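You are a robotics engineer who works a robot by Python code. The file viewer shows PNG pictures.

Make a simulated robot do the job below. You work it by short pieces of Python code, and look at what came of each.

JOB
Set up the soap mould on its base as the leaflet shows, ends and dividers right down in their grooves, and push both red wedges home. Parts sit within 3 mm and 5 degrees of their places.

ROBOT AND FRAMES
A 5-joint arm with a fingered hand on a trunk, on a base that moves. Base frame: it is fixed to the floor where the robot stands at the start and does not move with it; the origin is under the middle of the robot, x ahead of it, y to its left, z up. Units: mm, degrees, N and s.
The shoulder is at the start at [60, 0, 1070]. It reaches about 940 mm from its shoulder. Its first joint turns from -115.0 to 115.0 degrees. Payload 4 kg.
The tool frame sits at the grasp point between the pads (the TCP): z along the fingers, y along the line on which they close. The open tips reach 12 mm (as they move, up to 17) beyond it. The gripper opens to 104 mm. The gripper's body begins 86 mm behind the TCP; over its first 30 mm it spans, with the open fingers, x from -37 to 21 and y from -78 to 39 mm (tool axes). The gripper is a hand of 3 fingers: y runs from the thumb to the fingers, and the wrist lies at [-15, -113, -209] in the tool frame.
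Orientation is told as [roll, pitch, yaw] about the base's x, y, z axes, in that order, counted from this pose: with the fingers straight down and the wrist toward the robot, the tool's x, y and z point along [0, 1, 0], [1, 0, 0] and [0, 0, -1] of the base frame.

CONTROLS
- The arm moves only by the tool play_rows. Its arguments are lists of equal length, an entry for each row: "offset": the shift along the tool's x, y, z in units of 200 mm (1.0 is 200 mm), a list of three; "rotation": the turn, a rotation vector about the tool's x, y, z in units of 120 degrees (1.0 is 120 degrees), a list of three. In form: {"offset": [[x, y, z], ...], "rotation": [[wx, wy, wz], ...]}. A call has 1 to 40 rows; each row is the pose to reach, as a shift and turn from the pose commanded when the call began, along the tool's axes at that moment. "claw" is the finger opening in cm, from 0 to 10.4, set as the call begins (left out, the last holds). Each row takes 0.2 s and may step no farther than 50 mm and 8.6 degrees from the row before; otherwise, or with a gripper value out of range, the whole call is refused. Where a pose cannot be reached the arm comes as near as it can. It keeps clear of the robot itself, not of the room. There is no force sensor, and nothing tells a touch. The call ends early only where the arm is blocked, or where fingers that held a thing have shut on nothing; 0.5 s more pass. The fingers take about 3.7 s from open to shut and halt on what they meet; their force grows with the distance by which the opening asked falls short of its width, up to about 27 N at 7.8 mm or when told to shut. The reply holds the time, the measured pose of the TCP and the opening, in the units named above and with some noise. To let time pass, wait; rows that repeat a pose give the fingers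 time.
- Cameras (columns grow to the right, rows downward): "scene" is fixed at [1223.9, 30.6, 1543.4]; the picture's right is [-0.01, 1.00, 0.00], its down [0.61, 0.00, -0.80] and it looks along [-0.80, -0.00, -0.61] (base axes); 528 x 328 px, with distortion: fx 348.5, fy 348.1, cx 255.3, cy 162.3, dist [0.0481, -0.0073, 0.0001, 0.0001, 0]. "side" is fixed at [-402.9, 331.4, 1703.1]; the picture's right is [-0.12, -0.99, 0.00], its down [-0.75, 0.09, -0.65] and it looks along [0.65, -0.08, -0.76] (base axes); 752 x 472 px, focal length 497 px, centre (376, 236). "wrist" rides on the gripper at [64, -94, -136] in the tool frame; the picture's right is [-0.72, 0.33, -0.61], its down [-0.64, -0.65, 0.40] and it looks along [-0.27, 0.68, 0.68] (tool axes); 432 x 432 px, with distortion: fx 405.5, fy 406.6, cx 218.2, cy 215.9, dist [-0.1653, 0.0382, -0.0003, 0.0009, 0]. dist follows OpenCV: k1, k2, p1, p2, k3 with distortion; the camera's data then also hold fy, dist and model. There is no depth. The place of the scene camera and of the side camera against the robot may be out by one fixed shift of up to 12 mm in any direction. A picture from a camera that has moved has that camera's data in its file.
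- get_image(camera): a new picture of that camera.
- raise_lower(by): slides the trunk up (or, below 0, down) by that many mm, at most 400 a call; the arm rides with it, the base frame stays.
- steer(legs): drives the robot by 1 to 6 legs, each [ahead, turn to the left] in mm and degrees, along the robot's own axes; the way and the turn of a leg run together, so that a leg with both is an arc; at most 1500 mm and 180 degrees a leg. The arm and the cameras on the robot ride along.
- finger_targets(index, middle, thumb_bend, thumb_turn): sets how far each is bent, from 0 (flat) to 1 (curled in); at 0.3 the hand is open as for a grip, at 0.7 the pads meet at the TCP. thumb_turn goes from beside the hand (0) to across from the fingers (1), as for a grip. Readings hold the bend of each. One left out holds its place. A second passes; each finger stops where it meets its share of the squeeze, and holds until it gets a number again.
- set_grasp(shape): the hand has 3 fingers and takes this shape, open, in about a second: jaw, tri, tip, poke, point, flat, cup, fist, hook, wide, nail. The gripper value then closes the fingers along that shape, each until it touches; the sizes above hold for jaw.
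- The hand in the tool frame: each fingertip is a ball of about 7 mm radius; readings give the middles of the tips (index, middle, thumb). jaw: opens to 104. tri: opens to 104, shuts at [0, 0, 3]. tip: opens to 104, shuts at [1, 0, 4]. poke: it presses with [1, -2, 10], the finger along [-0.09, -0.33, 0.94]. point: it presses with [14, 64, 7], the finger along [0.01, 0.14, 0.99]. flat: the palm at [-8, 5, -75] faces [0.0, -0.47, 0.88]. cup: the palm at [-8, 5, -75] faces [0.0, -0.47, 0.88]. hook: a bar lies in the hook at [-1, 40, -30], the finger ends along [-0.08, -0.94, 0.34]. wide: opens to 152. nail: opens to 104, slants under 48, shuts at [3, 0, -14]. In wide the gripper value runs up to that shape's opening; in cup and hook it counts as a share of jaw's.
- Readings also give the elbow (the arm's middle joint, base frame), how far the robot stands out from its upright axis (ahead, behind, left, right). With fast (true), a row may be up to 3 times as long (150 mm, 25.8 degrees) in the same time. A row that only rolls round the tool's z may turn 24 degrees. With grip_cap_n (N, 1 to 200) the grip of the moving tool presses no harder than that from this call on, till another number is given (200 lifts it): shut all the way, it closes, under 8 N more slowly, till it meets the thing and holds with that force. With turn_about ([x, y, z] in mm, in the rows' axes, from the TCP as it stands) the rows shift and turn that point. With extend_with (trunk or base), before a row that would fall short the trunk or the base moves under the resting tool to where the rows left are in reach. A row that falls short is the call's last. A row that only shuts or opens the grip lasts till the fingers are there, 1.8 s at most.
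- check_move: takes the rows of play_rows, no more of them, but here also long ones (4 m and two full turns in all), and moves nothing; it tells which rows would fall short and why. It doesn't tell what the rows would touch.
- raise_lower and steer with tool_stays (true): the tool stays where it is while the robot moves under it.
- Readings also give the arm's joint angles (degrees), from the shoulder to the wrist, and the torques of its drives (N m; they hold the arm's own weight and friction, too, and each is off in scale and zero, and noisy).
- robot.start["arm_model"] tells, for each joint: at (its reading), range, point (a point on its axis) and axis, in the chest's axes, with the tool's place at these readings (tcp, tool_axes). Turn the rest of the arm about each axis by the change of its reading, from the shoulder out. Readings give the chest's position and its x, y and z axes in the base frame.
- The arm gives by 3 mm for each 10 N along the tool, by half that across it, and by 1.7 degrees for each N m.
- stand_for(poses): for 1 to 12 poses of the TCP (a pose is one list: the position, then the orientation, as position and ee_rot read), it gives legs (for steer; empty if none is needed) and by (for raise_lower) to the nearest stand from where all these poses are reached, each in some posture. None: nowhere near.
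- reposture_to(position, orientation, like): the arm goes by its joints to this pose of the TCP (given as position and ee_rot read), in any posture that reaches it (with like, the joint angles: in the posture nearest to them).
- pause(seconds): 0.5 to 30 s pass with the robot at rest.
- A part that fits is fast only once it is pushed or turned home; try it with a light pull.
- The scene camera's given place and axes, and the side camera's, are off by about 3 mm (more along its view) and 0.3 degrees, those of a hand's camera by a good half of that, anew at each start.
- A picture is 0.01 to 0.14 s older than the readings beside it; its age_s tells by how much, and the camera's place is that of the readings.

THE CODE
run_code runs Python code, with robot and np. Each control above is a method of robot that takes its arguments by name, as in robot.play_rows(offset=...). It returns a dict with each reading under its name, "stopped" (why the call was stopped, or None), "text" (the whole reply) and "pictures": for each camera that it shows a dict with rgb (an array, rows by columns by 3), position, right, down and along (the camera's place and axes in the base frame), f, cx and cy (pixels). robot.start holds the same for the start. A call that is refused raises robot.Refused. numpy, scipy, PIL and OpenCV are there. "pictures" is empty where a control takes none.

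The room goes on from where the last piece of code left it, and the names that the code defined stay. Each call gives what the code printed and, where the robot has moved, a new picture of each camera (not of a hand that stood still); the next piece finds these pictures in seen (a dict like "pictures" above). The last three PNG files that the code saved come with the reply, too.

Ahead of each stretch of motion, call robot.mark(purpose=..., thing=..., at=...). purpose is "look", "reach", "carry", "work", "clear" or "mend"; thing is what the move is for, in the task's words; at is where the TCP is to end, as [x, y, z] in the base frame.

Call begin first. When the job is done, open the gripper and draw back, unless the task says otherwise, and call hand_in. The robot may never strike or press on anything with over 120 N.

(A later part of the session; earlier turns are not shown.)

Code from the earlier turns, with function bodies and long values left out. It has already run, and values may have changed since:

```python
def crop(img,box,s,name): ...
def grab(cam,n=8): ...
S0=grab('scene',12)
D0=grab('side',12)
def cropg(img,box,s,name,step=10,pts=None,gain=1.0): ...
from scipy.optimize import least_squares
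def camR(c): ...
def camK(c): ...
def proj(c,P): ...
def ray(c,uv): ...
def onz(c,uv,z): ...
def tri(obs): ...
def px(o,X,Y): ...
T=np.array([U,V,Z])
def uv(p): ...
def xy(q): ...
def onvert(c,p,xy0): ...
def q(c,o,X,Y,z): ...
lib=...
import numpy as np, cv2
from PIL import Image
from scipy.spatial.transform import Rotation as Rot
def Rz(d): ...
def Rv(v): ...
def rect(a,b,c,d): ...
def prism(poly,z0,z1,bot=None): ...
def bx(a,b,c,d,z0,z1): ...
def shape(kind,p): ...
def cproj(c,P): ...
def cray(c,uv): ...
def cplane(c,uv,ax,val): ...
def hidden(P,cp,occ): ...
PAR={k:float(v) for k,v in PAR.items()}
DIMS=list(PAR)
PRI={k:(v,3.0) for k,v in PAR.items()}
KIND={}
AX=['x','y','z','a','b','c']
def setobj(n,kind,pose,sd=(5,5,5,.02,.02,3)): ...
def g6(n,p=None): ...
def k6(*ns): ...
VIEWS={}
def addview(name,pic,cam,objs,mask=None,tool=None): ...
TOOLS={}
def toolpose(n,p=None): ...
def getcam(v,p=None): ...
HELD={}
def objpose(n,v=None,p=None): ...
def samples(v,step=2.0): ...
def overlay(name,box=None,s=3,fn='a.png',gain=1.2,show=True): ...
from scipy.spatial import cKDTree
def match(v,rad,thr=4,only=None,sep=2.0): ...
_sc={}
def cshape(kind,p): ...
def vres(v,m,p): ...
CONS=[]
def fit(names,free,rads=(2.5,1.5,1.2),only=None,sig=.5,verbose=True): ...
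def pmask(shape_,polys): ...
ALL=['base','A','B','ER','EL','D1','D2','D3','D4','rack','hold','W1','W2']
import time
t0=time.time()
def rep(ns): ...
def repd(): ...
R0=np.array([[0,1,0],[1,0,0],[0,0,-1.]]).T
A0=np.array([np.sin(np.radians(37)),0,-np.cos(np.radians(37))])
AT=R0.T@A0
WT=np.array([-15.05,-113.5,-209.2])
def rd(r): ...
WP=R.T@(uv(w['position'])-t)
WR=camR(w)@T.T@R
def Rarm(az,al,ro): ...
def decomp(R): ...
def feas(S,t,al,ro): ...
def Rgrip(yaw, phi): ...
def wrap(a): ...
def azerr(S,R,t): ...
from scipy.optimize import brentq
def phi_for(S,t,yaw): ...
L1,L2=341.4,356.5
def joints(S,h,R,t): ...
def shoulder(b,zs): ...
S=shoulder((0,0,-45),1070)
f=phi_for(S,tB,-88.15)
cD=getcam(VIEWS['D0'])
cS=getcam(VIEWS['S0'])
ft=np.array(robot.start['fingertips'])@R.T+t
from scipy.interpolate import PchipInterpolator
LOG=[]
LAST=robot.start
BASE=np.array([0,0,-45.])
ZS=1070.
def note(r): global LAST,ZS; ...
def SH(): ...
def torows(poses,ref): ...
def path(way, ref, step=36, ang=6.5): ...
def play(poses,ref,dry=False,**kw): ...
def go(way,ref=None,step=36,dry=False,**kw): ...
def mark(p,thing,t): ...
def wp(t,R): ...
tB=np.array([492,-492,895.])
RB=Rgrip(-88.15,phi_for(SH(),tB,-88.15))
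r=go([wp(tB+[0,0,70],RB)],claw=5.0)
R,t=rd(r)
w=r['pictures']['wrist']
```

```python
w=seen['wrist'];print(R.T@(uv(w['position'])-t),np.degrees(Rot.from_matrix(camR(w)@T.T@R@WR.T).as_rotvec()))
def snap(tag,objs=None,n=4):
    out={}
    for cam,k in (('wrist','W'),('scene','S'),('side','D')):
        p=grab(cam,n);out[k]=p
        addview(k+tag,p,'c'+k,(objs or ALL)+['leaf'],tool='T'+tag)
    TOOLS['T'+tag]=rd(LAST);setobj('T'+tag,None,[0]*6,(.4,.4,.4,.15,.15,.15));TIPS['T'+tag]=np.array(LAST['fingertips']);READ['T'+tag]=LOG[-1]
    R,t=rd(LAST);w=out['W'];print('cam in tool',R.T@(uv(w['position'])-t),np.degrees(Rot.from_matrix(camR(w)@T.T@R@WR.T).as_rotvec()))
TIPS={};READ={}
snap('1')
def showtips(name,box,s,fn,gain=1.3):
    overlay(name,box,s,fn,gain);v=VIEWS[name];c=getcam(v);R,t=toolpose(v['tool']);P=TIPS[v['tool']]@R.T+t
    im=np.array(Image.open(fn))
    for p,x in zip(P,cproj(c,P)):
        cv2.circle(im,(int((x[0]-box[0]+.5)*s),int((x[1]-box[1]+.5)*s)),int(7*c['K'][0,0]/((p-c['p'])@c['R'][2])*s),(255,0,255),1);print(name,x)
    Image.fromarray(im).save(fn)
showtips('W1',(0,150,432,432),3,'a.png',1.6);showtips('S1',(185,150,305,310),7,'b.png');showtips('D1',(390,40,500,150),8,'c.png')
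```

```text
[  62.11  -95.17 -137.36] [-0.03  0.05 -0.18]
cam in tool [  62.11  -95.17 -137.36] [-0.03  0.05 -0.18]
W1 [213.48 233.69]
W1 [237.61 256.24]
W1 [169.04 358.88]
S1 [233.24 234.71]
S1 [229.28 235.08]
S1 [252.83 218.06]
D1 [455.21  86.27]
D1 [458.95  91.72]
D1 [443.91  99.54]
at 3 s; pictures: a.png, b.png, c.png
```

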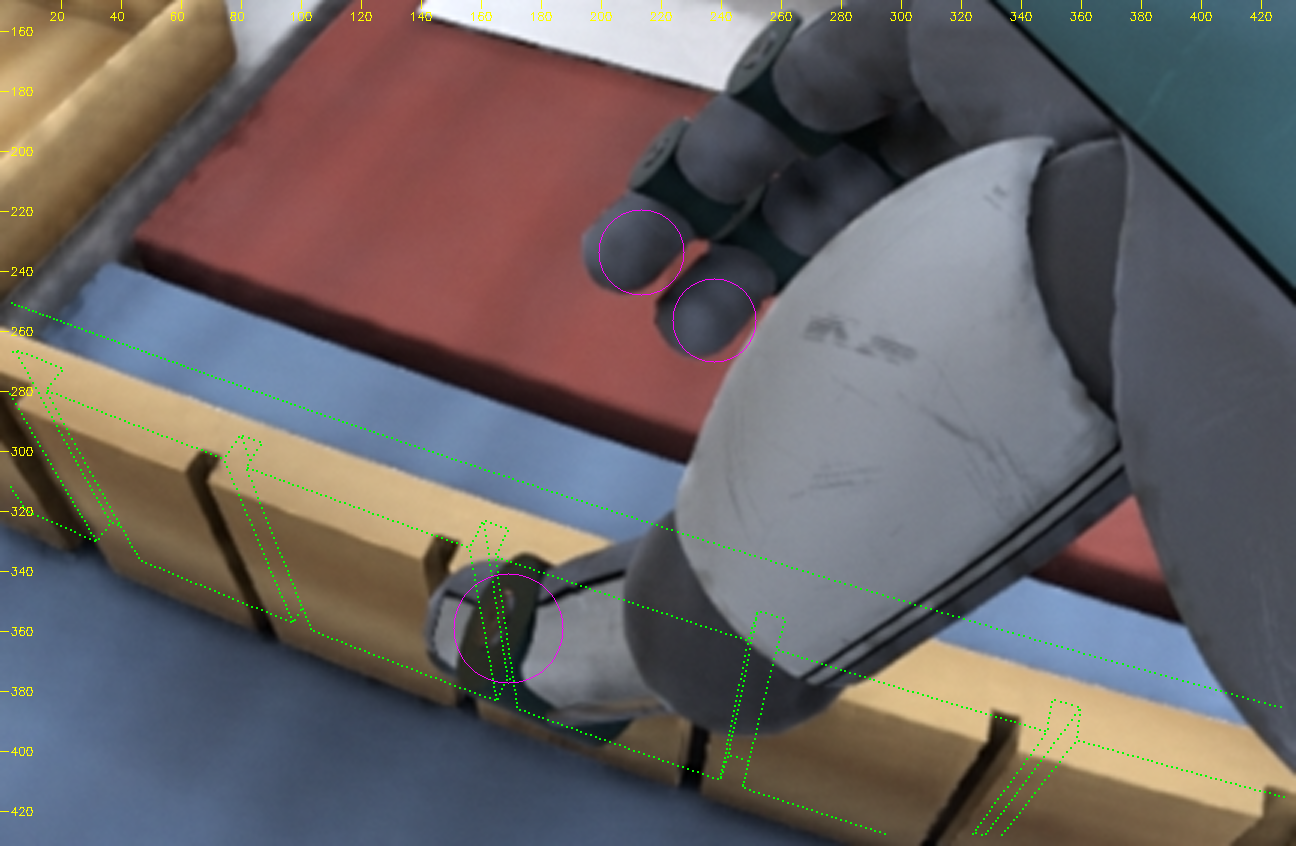

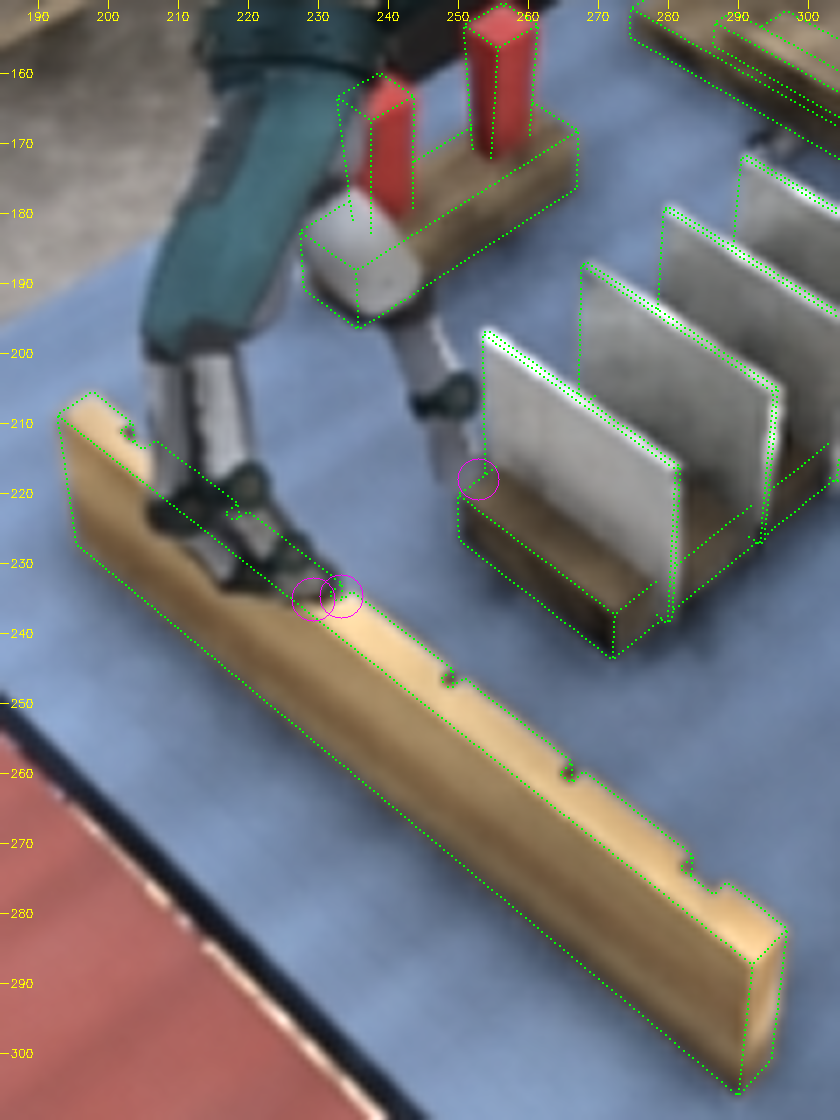

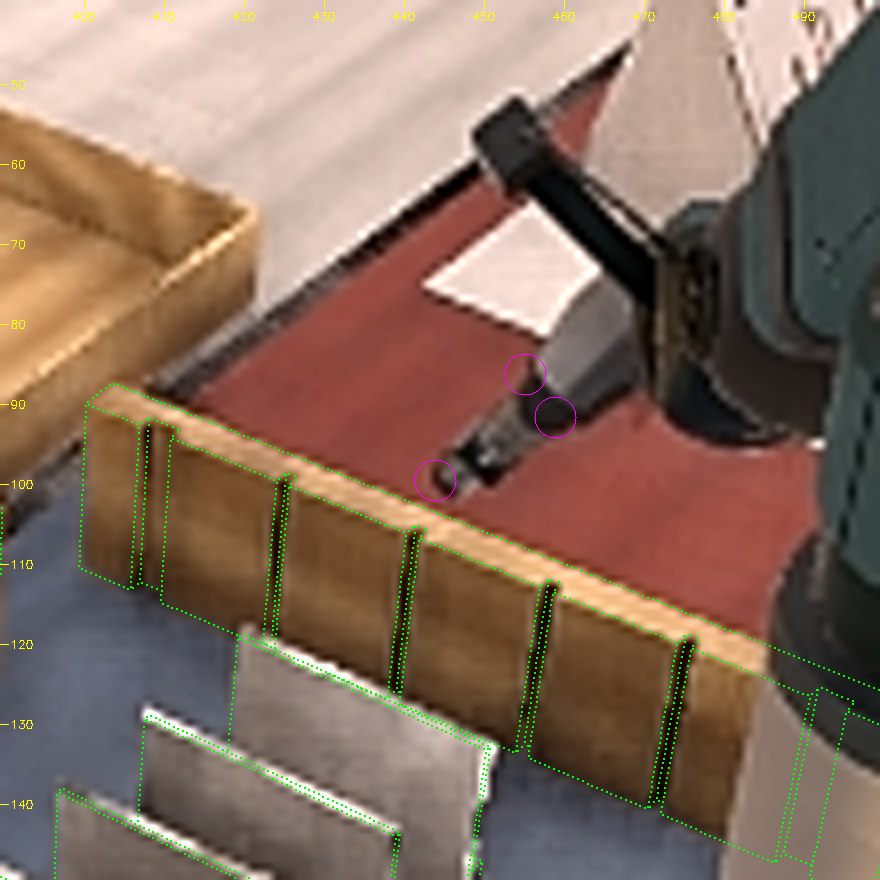

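```python
def caps(tool):
    R,t=toolpose(tool);tp=TIPS[tool];f=lambda p:t+R@np.array(p,float);r=READ[tool]
    C=[(f(WT),f(WT),50),(f(WT),f(WT+AT*85),42),(f([-8,-53,-129]),f([-3,25,-80]),30),(f(WP),f(WP),20),(f(WP),f([-15,-65,-145]),10),(f([0,-40,-110]),f(tp[2]*.5+[0,-25,-55]),18),(f(tp[2]),f(tp[2]*.5+[0,-25,-55]),11)]
    for i,x in ((0,12),(1,-15)):
        k=np.array([x,33+tp[i][1]*.5,-30]);C+=[(f([x,28,-75]),f(k),13),(f(k),f(tp[i]),11)]
    e=uv(r['elbow']);ch=uv(r['chest position']);Rb=Rz(r['robot x, y, heading'][2]-45);b=lambda p:ch+Rb@np.array(p,float)
    C+=[(e,f(WT),52),(e,b([60,0,0]),58),(b([-64,168,-100]),b([-64,168,450]),36)]
    for y in (-70,0,70): C.append((b([-105,y,-700]),b([-105,y,170]),66))
    for y in (-40,50,140): C.append((b([-60,y,-140]),b([80,y,-140]),62))
    return C
def automask(v):
    c=getcam(v);m=np.zeros(v['img'].shape[:2],np.uint8)
    if v['cam']=='cW':
        R,t=toolpose(v['tool']);x=cproj(c,TIPS[v['tool']]@R.T+t);I=lambda p:(int(p[0]),int(p[1]))
        k=x[2]*.5+np.array([254,352])-np.array([164,356])*.5
        cv2.fillPoly(m,[np.array([(432,125),(335,108),(305,130),(330,200),(355,290),(420,425),(432,432)],np.int32)],1)
        cv2.line(m,I(x[2]),I(k),1,62);cv2.line(m,I(k),I(k*.6+np.array([335,250])*.4),1,100);cv2.line(m,I(k*.6+np.array([335,250])*.4),(335,250),1,135)
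        for i in (0,1): cv2.line(m,I(x[i]),I(x[i]*.35+np.array([275,165])*.65),1,40);cv2.line(m,I(x[i]*.6+np.array([275,160])*.4),(310,170),1,68)
    else:
        for a,b,r in caps(v['tool']):
            P=np.linspace(a,b,int(np.linalg.norm(b-a)/r*3)+2);z=(P-c['p'])@c['R'][2]
            for x,zz in zip(cproj(c,P),z):
                if zz>60 and np.abs(x).max()<3000: cv2.circle(m,(int(round(x[0])),int(round(x[1]))),int(r*c['K'][0,0]/zz+1.5),1,-1)
    v['mask']=m
def camtool(w):
    Rc=camR(w)@T.T;R=Rc.T@WR;return R,uv(w['position'])-R@WP
HE=[]
def snap(tag,objs=None,n=4):
    out={}
    for cam,k in (('wrist','W'),('scene','S'),('side','D')):
        p=grab(cam,n);out[k]=p
        addview(k+tag,p,'c'+k,(objs or ALL)+['leaf'],tool='T'+tag)
    w=out['W'];TOOLS['T'+tag]=camtool(w);setobj('T'+tag,None,[0]*6,(.3,.3,.3,.1,.1,.1));TIPS['T'+tag]=np.array(LAST['fingertips']);READ['T'+tag]=LOG[-1]
    for k in 'WSD': automask(VIEWS[k+tag])
    R,t=rd(LAST);R2,t2=camtool(w);HE.append((R,t,R2,t2));print('tcp by camera',t2,np.array(decomp(R2)),'reading-camera',t-t2,np.degrees(Rot.from_matrix(R@R2.T).as_rotvec()),'azerr',azerr(SH(),R2,t2))
WP=np.array([63.,-95,-136])
snap('1')
d=np.array([7.,5,0])
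for n in ALL+['leaf','sh']:
    for a,x in zip('xyz',d):
        PAR[n+'.'+a]+=x
        if n!='sh': PRI[n+'.'+a]=(PAR[n+'.'+a],50)
TOBS=[('W1',0,(208.5,232.3),1),('W1',1,(233,253.7),1),('S1',2,(249.6,216.8),.7),('S1',0,(230.3,232.8),.7),('D1',2,(446.2,99.3),.7)]
def tipcon(p):
    o=[]
    for n,i,x,s in TOBS:
        v=VIEWS[n];R,t=toolpose(v['tool'],p);o+=list((cproj(getcam(v,p),t+R@TIPS[v['tool']][i])[0]-x)/s)
    return o
CONS.append(tipcon)
free=k6('cS','cD','cW',*ALL)+['zt','sh.x','sh.y','sh.z']
fit(['S0','D0'],free,rads=(1.5,));rep(['sh','cW','B'])
overlay('W1',(0,150,432,432),3,'b.png',1.6)
fit(['S0','D0','W1'],free,rads=(4,3,2));sd=fit(['S0','D0','W1'],free+DIMS,rads=(2,1.5,1.2))
def repd(): print({k:round(float(PAR[k]),1) for k in DIMS+['zt']})
repd();rep(['sh','cW','cS','cD','B','base']);print(np.array(tipcon(PAR)))
showtips('W1',(0,150,432,432),3,'a.png',1.6)
```

```text
tcp by camera [ 489.3  -490.46  965.87] [-48.44 -14.45  53.35] reading-camera [ 1.29 -0.13 -0.57] [-0.03  0.16  0.09] azerr -0.011170694748273036
{'S0': (727, 0.12), 'D0': (1027, 0.13)}
sh [3.93 5.01 0.57 0.   0.   0.  ]
cW [ 1.15  2.21 -0.44  0.1  -0.05 -0.01]
B [ 494.34 -494.96  844.49   -0.     -0.     91.88]
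{'S0': (736, 0.12), 'D0': (1029, 0.14), 'W1': (533, 0.19)}
{'S0': (724, 0.13), 'D0': (1020, 0.13), 'W1': (535, 0.1)}
{'b0': -105.7, 'b1': 84.0, 'bl': 179.6, 'bh': 17.1, 'pv': 104.1, 'p0': 57.9, 'p1': 78.7, 'pw': 14.7, 'ph': 54.9, 'co': 19.9, 'ci': 12.8, 'c0': -100.4, 'c1': -62.0, 'c2': -73.7, 'ch': 54.7, 'sw': 57.9, 'tw': 40.8, 's0': 161.3, 's1': 173.9, 't0': 142.6, 'sh': 13.5, 'th': 13.4, 'St': 15.9, 'Sl': 319.6, 'Sh': 69.0, 'gd': 6.0, 'gp': 51.8, 'ge': 129.4, 'gw': 5.3, 'gW': 13.1, 'El': 94.7, 'Et': 11.3, 'Eh': 69.0, 'Dl': 94.2, 'Dt': 2.4, 'Dh': 80.0, 'Rw': 80.1, 'Rl': 185.2, 'Rh': 24.6, 'Hw': 34.7, 'Hl': 131.0, 'Hh': 32.9, 'Wt': 20.9, 'Ww': 23.1, 'Wh': 85.1, 'Wa': 11.2, 'Wb': 1.3, 'zt': 842.0}
sh [2.54 7.09 0.26 0.   0.   0.  ]
cW [ 1.01  1.94 -0.91  0.14 -0.11  0.02]
cS [ 0.31  1.51 -1.12  0.33  0.01  0.24]
cD [ 0.13 -0.28  1.17 -0.03 -0.14 -0.16]
B [ 493.86 -493.42  842.04   -0.      0.     91.97]
base [365.33  58.74 859.1    0.     0.    -0.21]
[ 0.19 -0.03 -0.23  1.    0.32 -0.44 -0.43  0.35  0.79 -1.38]
W1 [208.69 232.27]
W1 [232.77 254.7 ]
W1 [163.6  356.22]
at 3 s; pictures: b.png, a.png
```

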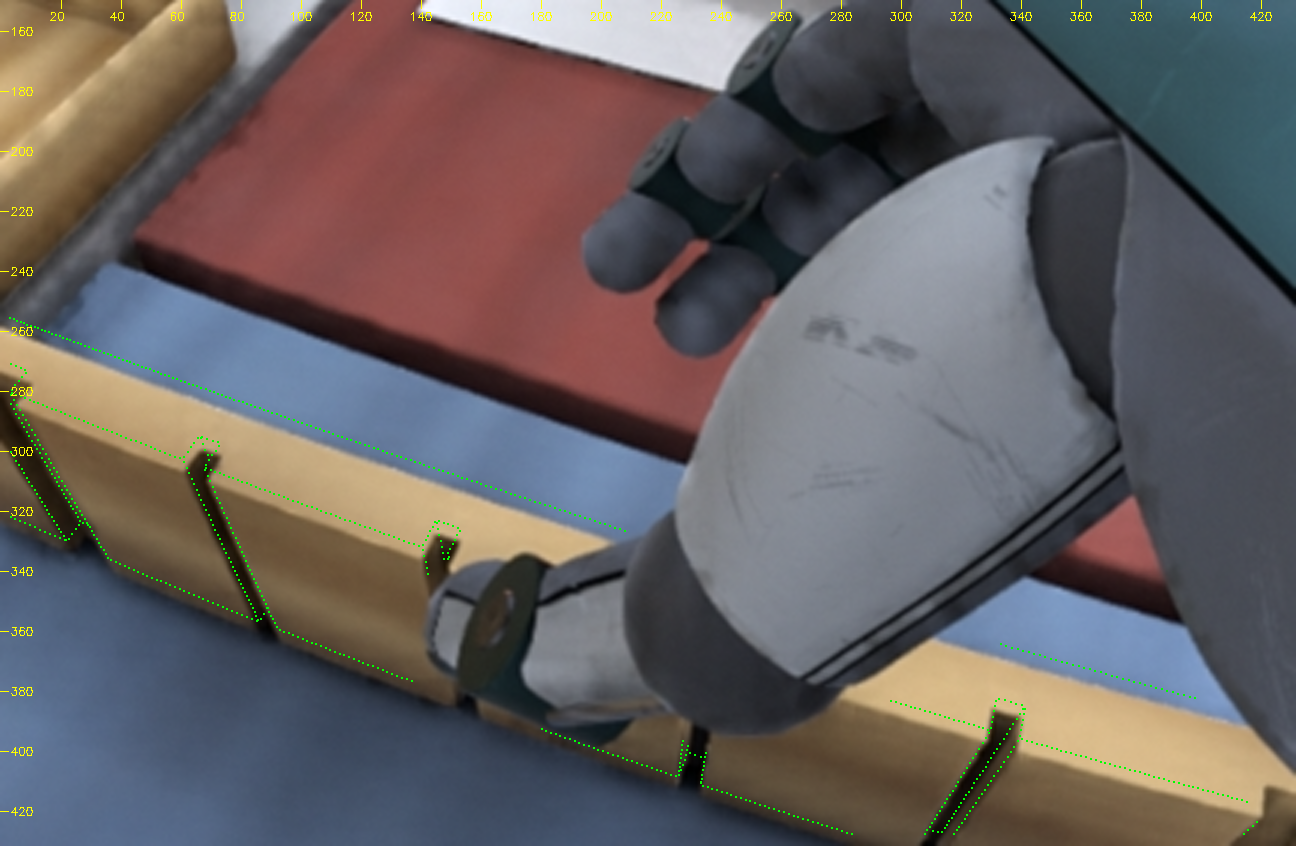

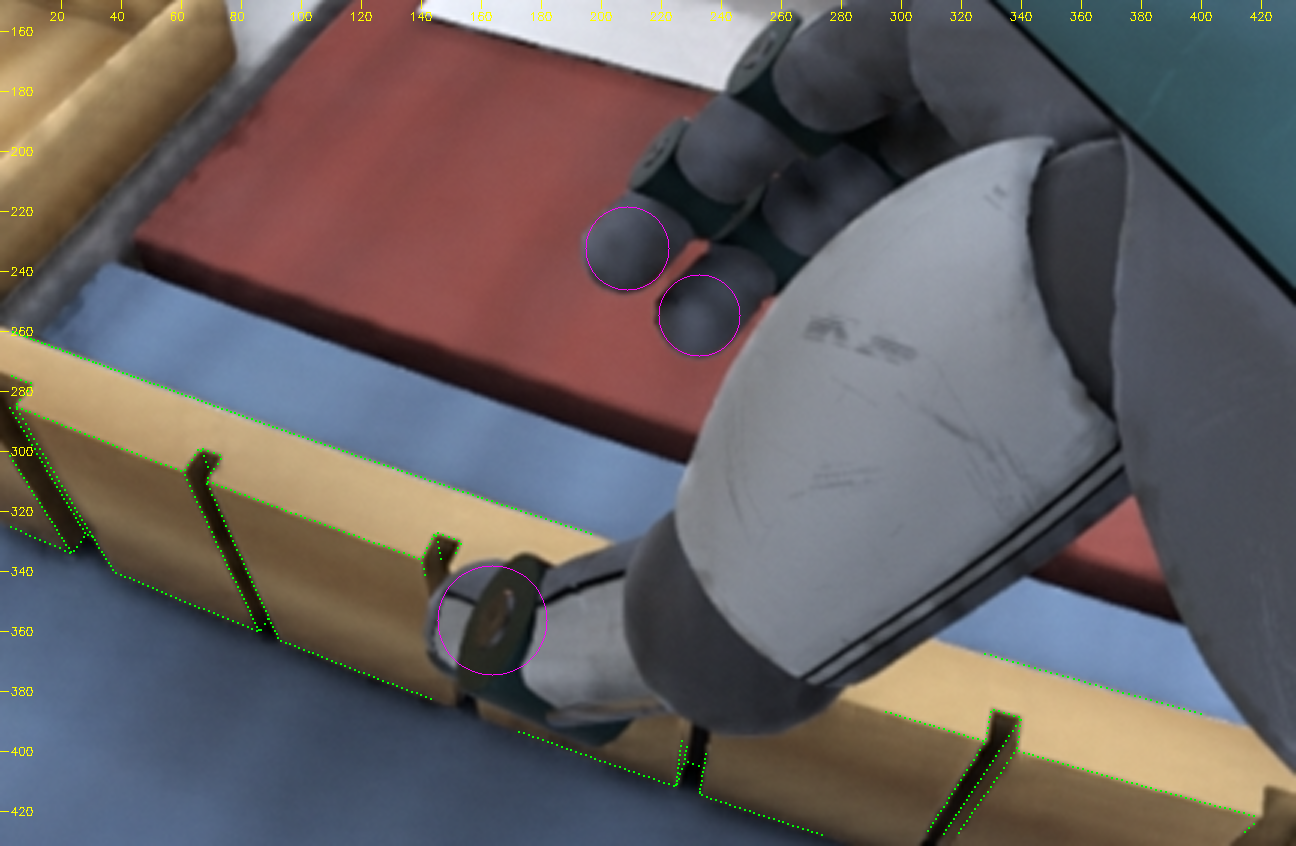

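```python
GP=np.array([0,-.5,3.5])
def cur(): return camtool(robot.get_image(camera='wrist')['pictures']['wrist'])
def grip_pose(g,yaw):
    g=np.array(g,float);t=g
    for i in range(3):
        f=phi_for(SH(),t,yaw);R=Rgrip(yaw,f);t=g-R@GP
    print('phi',f,'tcp',t,'joints',joints(SH(),BASE[2],R,t));return R,t
gB=g6('B');RB,tB=grip_pose([gB[0],gB[1],gB[2]+51],gB[5]-180)
mark('reach','side of the mould',tB)
go([wp(tB+[0,0,30],RB),wp(tB,RB)],ref=cur(),step=22,claw=3.2)
R,t=cur();print('err',t-tB,np.degrees(Rot.from_matrix(R@RB.T).as_rotvec()))
snap('2')
def still(n=1,**kw): return note(robot.play_rows(offset=[[0,0,0]]*n,rotation=[[0,0,0]]*n,**kw))
overlay('W2',None,2,'a.png',1.5)
```

```text
phi 38.45746252518315 tcp [ 491.7  -494.    895.78] joints [  3.49  35.86 110.2  -17.34  52.85 458.49]
t=4.5 stopped: None tcp [ 494.27 -494.13  895.3 ] az/al/roll [-48.35 -14.48  52.55] w 30.7 base [2.47 0.21] -44.7 chest [  -0.99    0.71 1070.2 ]
   tips [[5.6, 23.6, 4.1], [-11.3, 23.8, 3.8], [-0.1, -22.7, 2.4]] q [3.4, 36.3, 0.0, 109.8, 0.0, -17.6, 52.6] tq [0.28, -18.3, 0.83, -5.52, -0.05, -0.99, 0.1]
{"joints allow a turn about the tool's z of": [0.0, 0.0]}
err [ 2.53 -0.66 -0.93] [-0.2   0.01  0.14]
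tcp by camera [ 494.23 -494.66  894.85] [-48.47 -14.44  52.67] reading-camera [0.04 0.53 0.45] [-0.1   0.04  0.19] azerr 0.14654930135432664
at 4 s; pictures: scene, wrist, side, a.png
```

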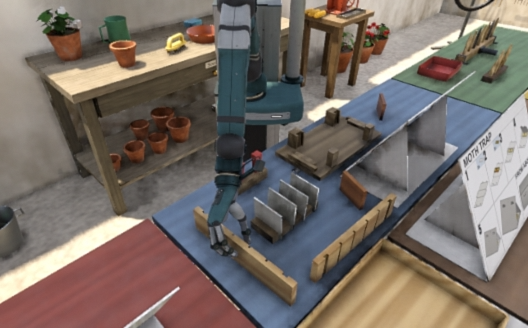

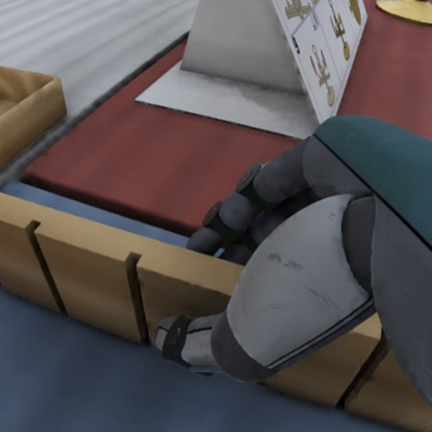

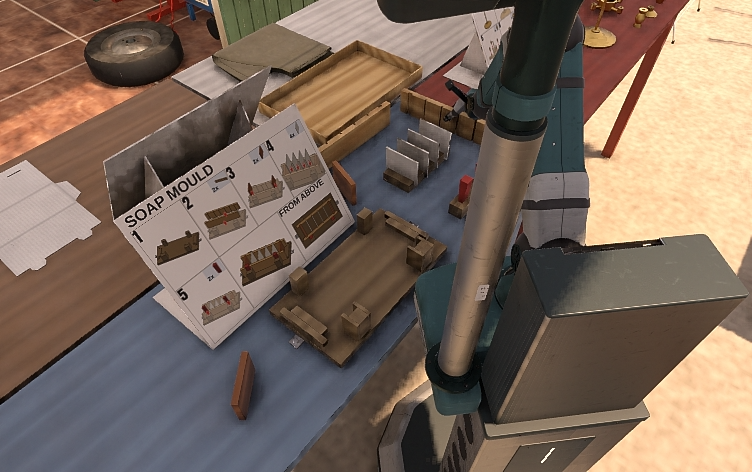

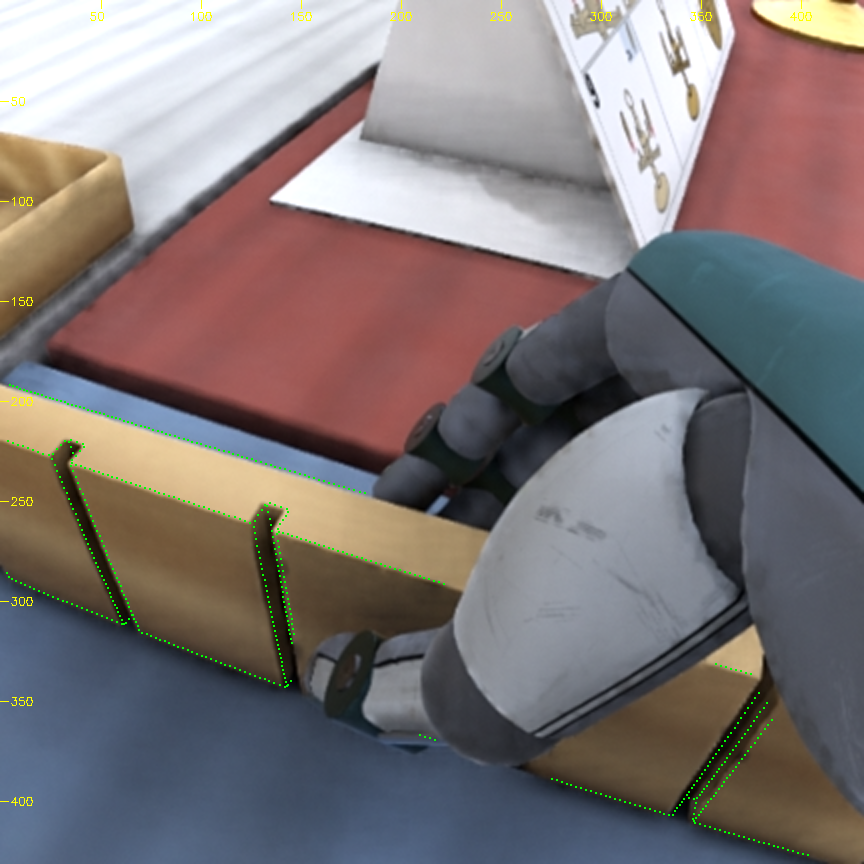

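```python
free=k6('cS','cD','cW','T1','T2',*ALL)+['zt','sh.x','sh.y','sh.z']
fit(['S0','D0','W1','W2'],free+DIMS,rads=(3,2,1.2));rep(['T1','T2','cW','B']);repd()
CMD=(RB,np.array([494.4,-495.3,894.9]))
def play(poses,dry=False,**kw):
    global CMD
    rows=torows(poses,CMD);c=robot.check_move(**rows)
    if 'would fall short' in c or dry:
        print(len(poses),'rows;',c['text']);
        if dry: return
        raise RuntimeError('falls short')
    r=note(robot.play_rows(**rows,**kw));CMD=poses[-1];R,t=cur()
    print('   actual-cmd',t-CMD[1],np.degrees(Rot.from_matrix(R@CMD[0].T).as_rotvec()),'read-cmd',rd(r)[1]-CMD[1])
    if r['stopped']: raise RuntimeError(r['text'])
    return r
def go(way,step=36,dry=False,**kw): return play(path(way,CMD,step),dry,**kw)
def lin(pts,R=None,step=10,**kw):
    # straight strokes through pts, keeping (or blending to) the orientation
    R0_,t0=CMD;out=[]
    for p in pts:
        p=np.array(p,float);n=max(1,int(np.ceil(np.linalg.norm(p-t0)/step)));out+=[t0+(p-t0)*(i+1)/n for i in range(n)];t0=p
        if len(out)==n: n1=n
    d=Rot.from_matrix((R0_ if R is None else R)@R0_.T).as_rotvec()
    return play([(Rot.from_rotvec(d*min(1,(i+1)/n1)).as_matrix()@R0_,p) for i,p in enumerate(out)],**kw)
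def hold(n=1,**kw): return play([CMD]*n,**kw)
hold(claw=0.0)
snap('3')
def ingrip(n,tag):
    # from now on the part's pose is kept in the tool frame
    R,t=toolpose('T'+tag);Ro,to=objpose(n);HELD[n+'h']=(R.T@Ro,R.T@(to-t));setobj(n+'h',KIND[n],[0]*6,(5,5,5,5,5,5))
    return [x if x!=n else n+'h' for x in ALL]
OB=ingrip('B','3')
for k in 'WSD': VIEWS[k+'3']['objs']=OB+['leaf']
fit(['W3','S3','D3'],k6('Bh'),rads=(5,3,2,1.2),only=['Bh']);rep(['Bh'])
overlay('W3',None,2,'a.png',1.5)
```

```text
{'S0': (723, 0.12), 'D0': (1033, 0.14), 'W1': (536, 0.09), 'W2': (592, 0.13)}
T1 [ 0.53  0.02 -0.17  0.   -0.01 -0.  ]
T2 [-0.54 -0.03  0.18 -0.03 -0.    0.01]
cW [ 1.27  2.15 -1.72  0.06 -0.03 -0.  ]
B [ 494.59 -493.39  841.27   -0.     -0.     91.96]
{'b0': -105.7, 'b1': 84.1, 'bl': 179.6, 'bh': 17.2, 'pv': 104.1, 'p0': 57.9, 'p1': 78.8, 'pw': 14.8, 'ph': 54.9, 'co': 19.9, 'ci': 12.9, 'c0': -100.4, 'c1': -62.0, 'c2': -73.9, 'ch': 54.7, 'sw': 57.9, 'tw': 40.9, 's0': 161.5, 's1': 174.0, 't0': 142.7, 'sh': 13.5, 'th': 13.3, 'St': 15.9, 'Sl': 319.8, 'Sh': 69.2, 'gd': 6.0, 'gp': 52.1, 'ge': 130.1, 'gw': 5.4, 'gW': 13.2, 'El': 94.7, 'Et': 11.3, 'Eh': 69.1, 'Dl': 94.3, 'Dt': 2.4, 'Dh': 80.0, 'Rw': 79.9, 'Rl': 185.0, 'Rh': 24.6, 'Hw': 34.7, 'Hl': 130.9, 'Hh': 33.0, 'Wt': 20.9, 'Ww': 23.1, 'Wh': 85.1, 'Wa': 11.2, 'Wb': 1.3, 'zt': 841.3}
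t=6.2 stopped: None tcp [ 494.27 -494.13  895.4 ] az/al/roll [-48.34 -14.63  52.56] w 8.5 base [2.47 0.21] -44.7 chest [  -0.92    0.49 1070.1 ]
   tips [[6.4, 9.4, 4.2], [-11.0, 11.8, 3.3], [0.1, -14.5, 3.0]] q [3.4, 36.3, 0.0, 109.8, 0.0, -17.6, 52.6] tq [0.84, -18.48, 0.95, -5.45, 0.03, -1.1, 0.18]
{"joints allow a turn about the tool's z of": [0.0, 0.0]}
   actual-cmd [-0.16  0.53  0.13] [-0.19 -0.    0.13] read-cmd [-0.13  1.17  0.5 ]
tcp by camera [ 494.24 -494.77  895.03] [-48.46 -14.43  52.69] reading-camera [0.03 0.64 0.37] [-0.21 -0.06  0.19] azerr 0.13124435273823565
{'W3': (631, 0.13), 'S3': (118, 0.14), 'D3': (61, 0.09)}
Bh [ 1.16  0.78  0.04 -0.01 -0.07 -0.02]
at 6 s; pictures: scene, wrist, side, a.png
```

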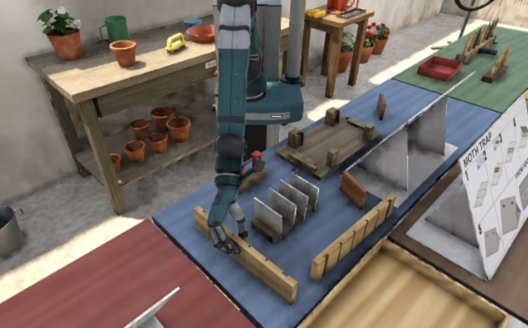

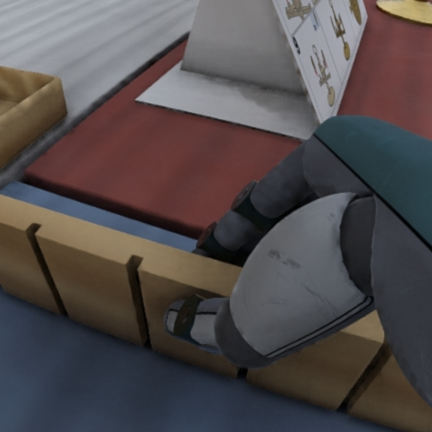

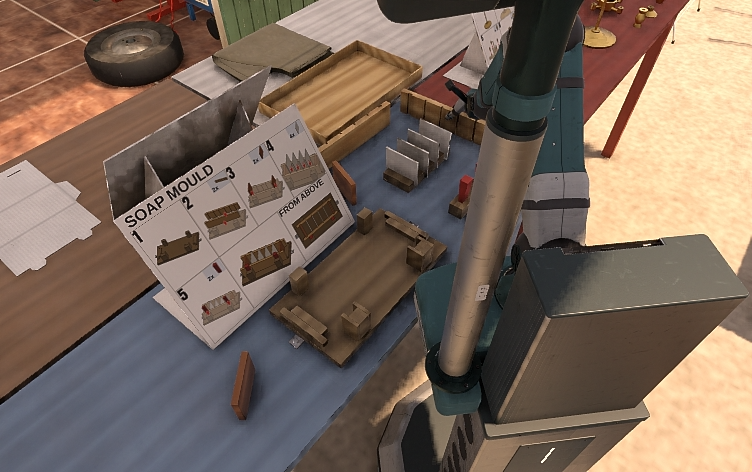

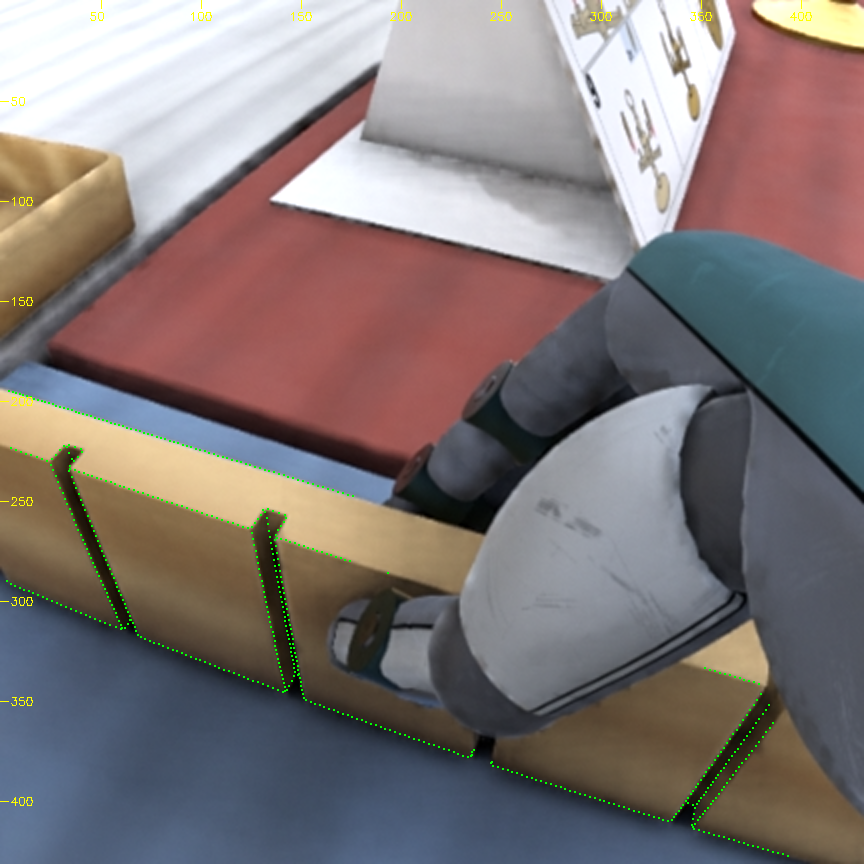

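```python
rng=np.random.default_rng(0);FK='fingertips at the last pose, as now bent (base frame)'
def get_cmd(n=10):
    Q=[]
    for i in range(n):
        o=rng.normal(size=3);o*=(900 if i%2 else 60)/np.linalg.norm(o);w=rng.normal(size=3);w*=150/np.linalg.norm(w)
        Q.append((o,Rv(w),uv(robot.check_move(offset=[list(map(float,o/200))],rotation=[list(map(float,w/120))])[FK])))
    R,t=rd(LAST);tp=np.array(LAST['fingertips'])
    def f(x): return np.concatenate([((x[6:].reshape(3,3)@Rr.T+o)@(Rv(x[3:6])@R).T+x[:3]-P).ravel() for o,Rr,P in Q])
    s=least_squares(f,np.r_[t,0,0,0,tp.ravel()]);get_cmd.rms=np.std(s.fun);get_cmd.tips=s.x[6:].reshape(3,3)
    return Rv(s.x[3:6])@R,s.x[:3]
t0=time.time();c=get_cmd();print(time.time()-t0,c[1],np.array(decomp(c[0])),get_cmd.rms,get_cmd.tips,CMD[1],np.array(decomp(CMD[0])))
print(LAST['stands out'])
cw=getcam(VIEWS['W2']);print(cplane(cw,(137,100),2,843),cplane(cw,(305,138),2,843),cplane(cw,(182,70),2,843))
for a in (3,4,5,6):
    print(a,robot.check_move(**torows([(Rz(a)@CMD[0],CMD[1]+[0,0,100])],CMD))['text'][:150])
```

```text
4.974057912826538 [ 494.12 -495.46  894.61] [-48.33 -14.48  52.72] 0.25845385851349323 [[  5.8    9.89   3.85]
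 [-11.    11.88   3.97]
 [  0.01 -13.94   3.05]] [ 494.4 -495.3  894.9] [-48.49 -14.29  52.85]
[726.0, 286.0, 326.0, 326.0]
[ 655.78 -714.41  843.  ] [ 484.71 -715.5   843.  ] [ 644.98 -797.8   843.  ]
3 would fall short: row 1 (row 1: the arm can't take that pose from this posture; short by 38.0 mm and 2.0 degrees; no clear posture reaches the last po
4 would fall short: row 1 (row 1: the arm can't take that pose from this posture; short by 50.0 mm and 3.0 degrees; no clear posture reaches the last po
5 would fall short: row 1 (row 1: the arm can't take that pose from this posture; short by 63.0 mm and 5.0 degrees; no clear posture reaches the last po
6 would fall short: row 1 (row 1: the arm can't take that pose from this posture; short by 75.0 mm and 5.0 degrees; no clear posture reaches the last po
at 6 s; pictures: scene, wrist, side
```

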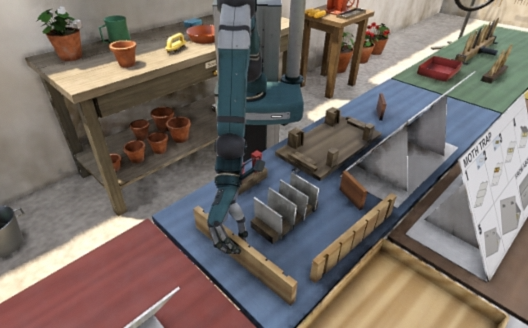

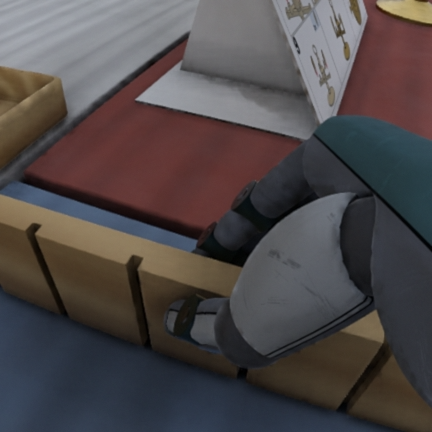

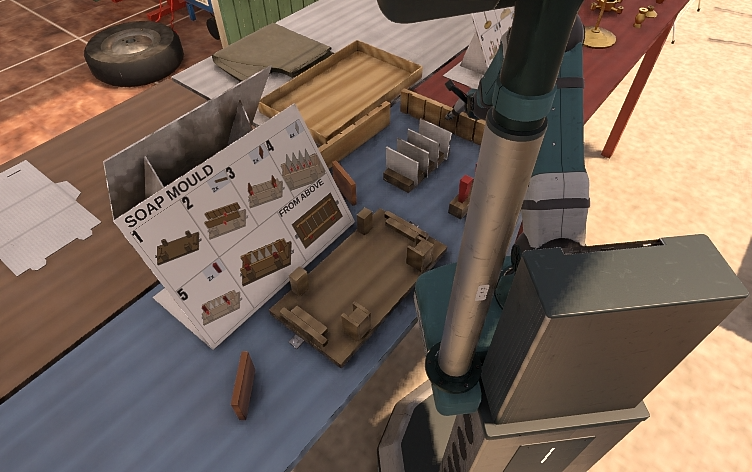

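```python
CMD=c
az,al,ro=decomp(CMD[0]);t=CMD[1];d=np.array([np.cos(np.radians(az)),np.sin(np.radians(az)),0])
mark('carry','side of the mould',[415,56,913])
go([(t+[0,0,40],al,ro),(t+[0,0,110],al,ro),(t+[0,0,300]-40*d,al,ro)],step=32)
snap('4',OB)
fit(['W4','S4','D4'],k6('Bh'),rads=(8,5,3,2,1.2),only=['Bh']);rep(['Bh'])
overlay('W4',None,2,'a.png',1.5);overlay('S4',(140,40,340,220),5,'b.png')
```

```text
t=8.6 stopped: stopped in row 11: the held thing left the tool; the commanded pose is now the measured one tcp [ 475.46 -475.03 1165.8 ] az/al/roll [-48.35 -14.48  52.55] w 0.0 base [2.47 0.21] -44.7 chest [  -0.64    0.35 1070.1 ]
   tips [[2.7, 3.0, 3.2], [-11.5, 2.0, 2.7], [-2.9, -4.0, 0.9]] q [3.4, 8.0, 0.0, 101.2, 0.0, 19.2, 52.6] tq [0.68, -13.12, 0.86, -7.75, 0.01, -0.92, 0.11]
{"joints allow a turn about the tool's z of": [0.0, 0.0], 'stopped in row 11': 'the held thing left the tool; the commanded pose is now the measured one'}
   actual-cmd [  6.43  -9.65 -28.84] [0.04 0.09 0.05] read-cmd [  7.93  -9.45 -28.81]
Traceback (most recent call last):
  File "code17", line 5, in <module>
    go([(t+[0,0,40],al,ro),(t+[0,0,110],al,ro),(t+[0,0,300]-40*d,al,ro)],step=32)
    ~~^^^^^^^^^^^^^^^^^^^^^^^^^^^^^^^^^^^^^^^^^^^^^^^^^^^^^^^^^^^^^^^^^^^^^^^^^^^
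  File "code15", line 16, in go
    def go(way,step=36,dry=False,**kw): return play(path(way,CMD,step),dry,**kw)
                                               ~~~~^^^^^^^^^^^^^^^^^^^^^^^^^^^^^
  File "code15", line 14, in play
    if r['stopped']: raise RuntimeError(r['text'])
                     ^^^^^^^^^^^^^^^^^^^^^^^^^^^^^
RuntimeError: time: 8.6
position: [672.1, 0.3, 1165.8]
ee_rot: [38.4, -0.3, -42.7]
grip_width: 0.0
shape: jaw
bend: [0.71, 0.71, 0.71, 1.0]
fingertips: [[2.7, 3.0, 3.2], [-11.5, 2.0, 2.7], [-2.9, -4.0, 0.9]]
joint angles: [3.4, 8.0, 0.0, 101.2, 0.0, 19.2, 52.6]
joint torques: [0.68, -13.12, 0.86, -7.75, 0.01, -0.92, 0.11]
elbow: [144.7, -4.1, 1403.0]
joints allow a turn about the tool's z of: [0.0, 0.0]
trunk travel left (down, up): [-583.0, 407.0]
robot x, y, heading: [1.6, 1.9, 0.3]
stands out: [692.0, 286.0, 326.0, 326.0]
chest position: [-0.7, -0.2, 1070.1]
chest axes: [[1.0, 0.0, -0.0004], [0.0, 1.0, -0.0001], [0.0004, 0.0001, 1.0]]
stopped in row 11: the held thing left the tool; the commanded pose is now the measured one
at 9 s; pictures: scene, wrist, side
```

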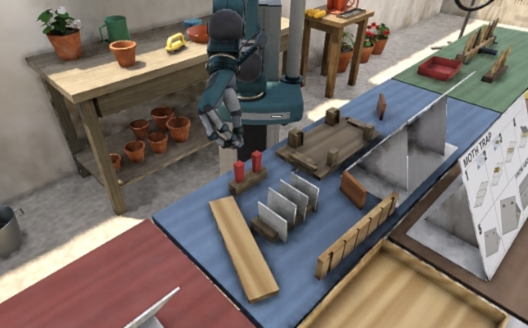

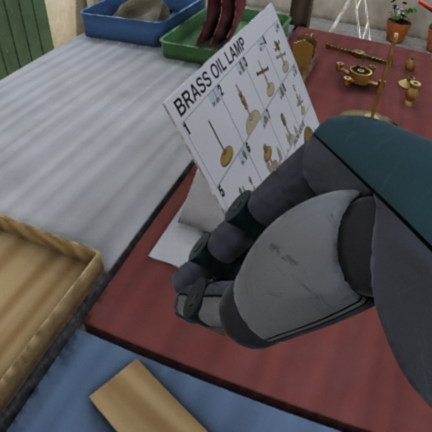

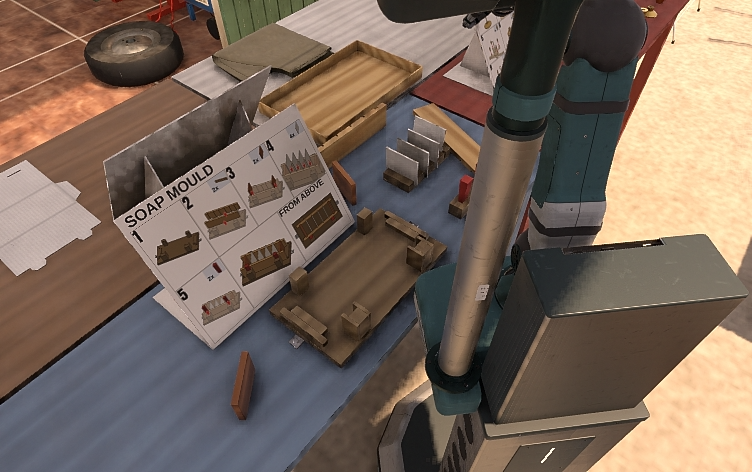

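```python
CMD=get_cmd();print(CMD[1],decomp(CMD[0]),get_cmd.tips)
snap('4')
cS=getcam(VIEWS['S4'])
overlay('S4',(190,160,410,328),5,'a.png',show=False);overlay('D4',(310,80,500,230),6,'b.png');overlay('W4',(150,180,330,360),6,'c.png',1.8,show=False)
for r in LOG: print(r['time'],r['bend'],r['grip_width'],r['joint torques'])
```

```text
[ 474.8  -474.06 1165.44] (np.float64(-48.42805903482622), np.float64(-14.516363219067323), np.float64(52.58275207754887)) [[  3.06   2.97   3.97]
 [-11.15   2.83   2.94]
 [ -2.93  -3.94   2.1 ]]
tcp by camera [ 473.95 -475.24 1165.78] [-48.41 -14.39  52.66] reading-camera [1.51 0.2  0.02] [-0.13  0.    0.12] azerr -0.23297636769953556
2.9 [0.51, 0.51, 0.5, 1.0] 50.8 [0.61, -16.79, 0.93, -6.0, 0.05, -0.94, 0.19]
4.5 [0.58, 0.58, 0.58, 1.0] 30.7 [0.28, -18.3, 0.83, -5.52, -0.05, -0.99, 0.1]
6.2 [0.67, 0.67, 0.65, 1.0] 8.5 [0.84, -18.48, 0.95, -5.45, 0.03, -1.1, 0.18]
8.6 [0.71, 0.71, 0.71, 1.0] 0.0 [0.68, -13.12, 0.86, -7.75, 0.01, -0.92, 0.11]
at 9 s; pictures: scene, wrist, side, a.png, b.png, c.png
```

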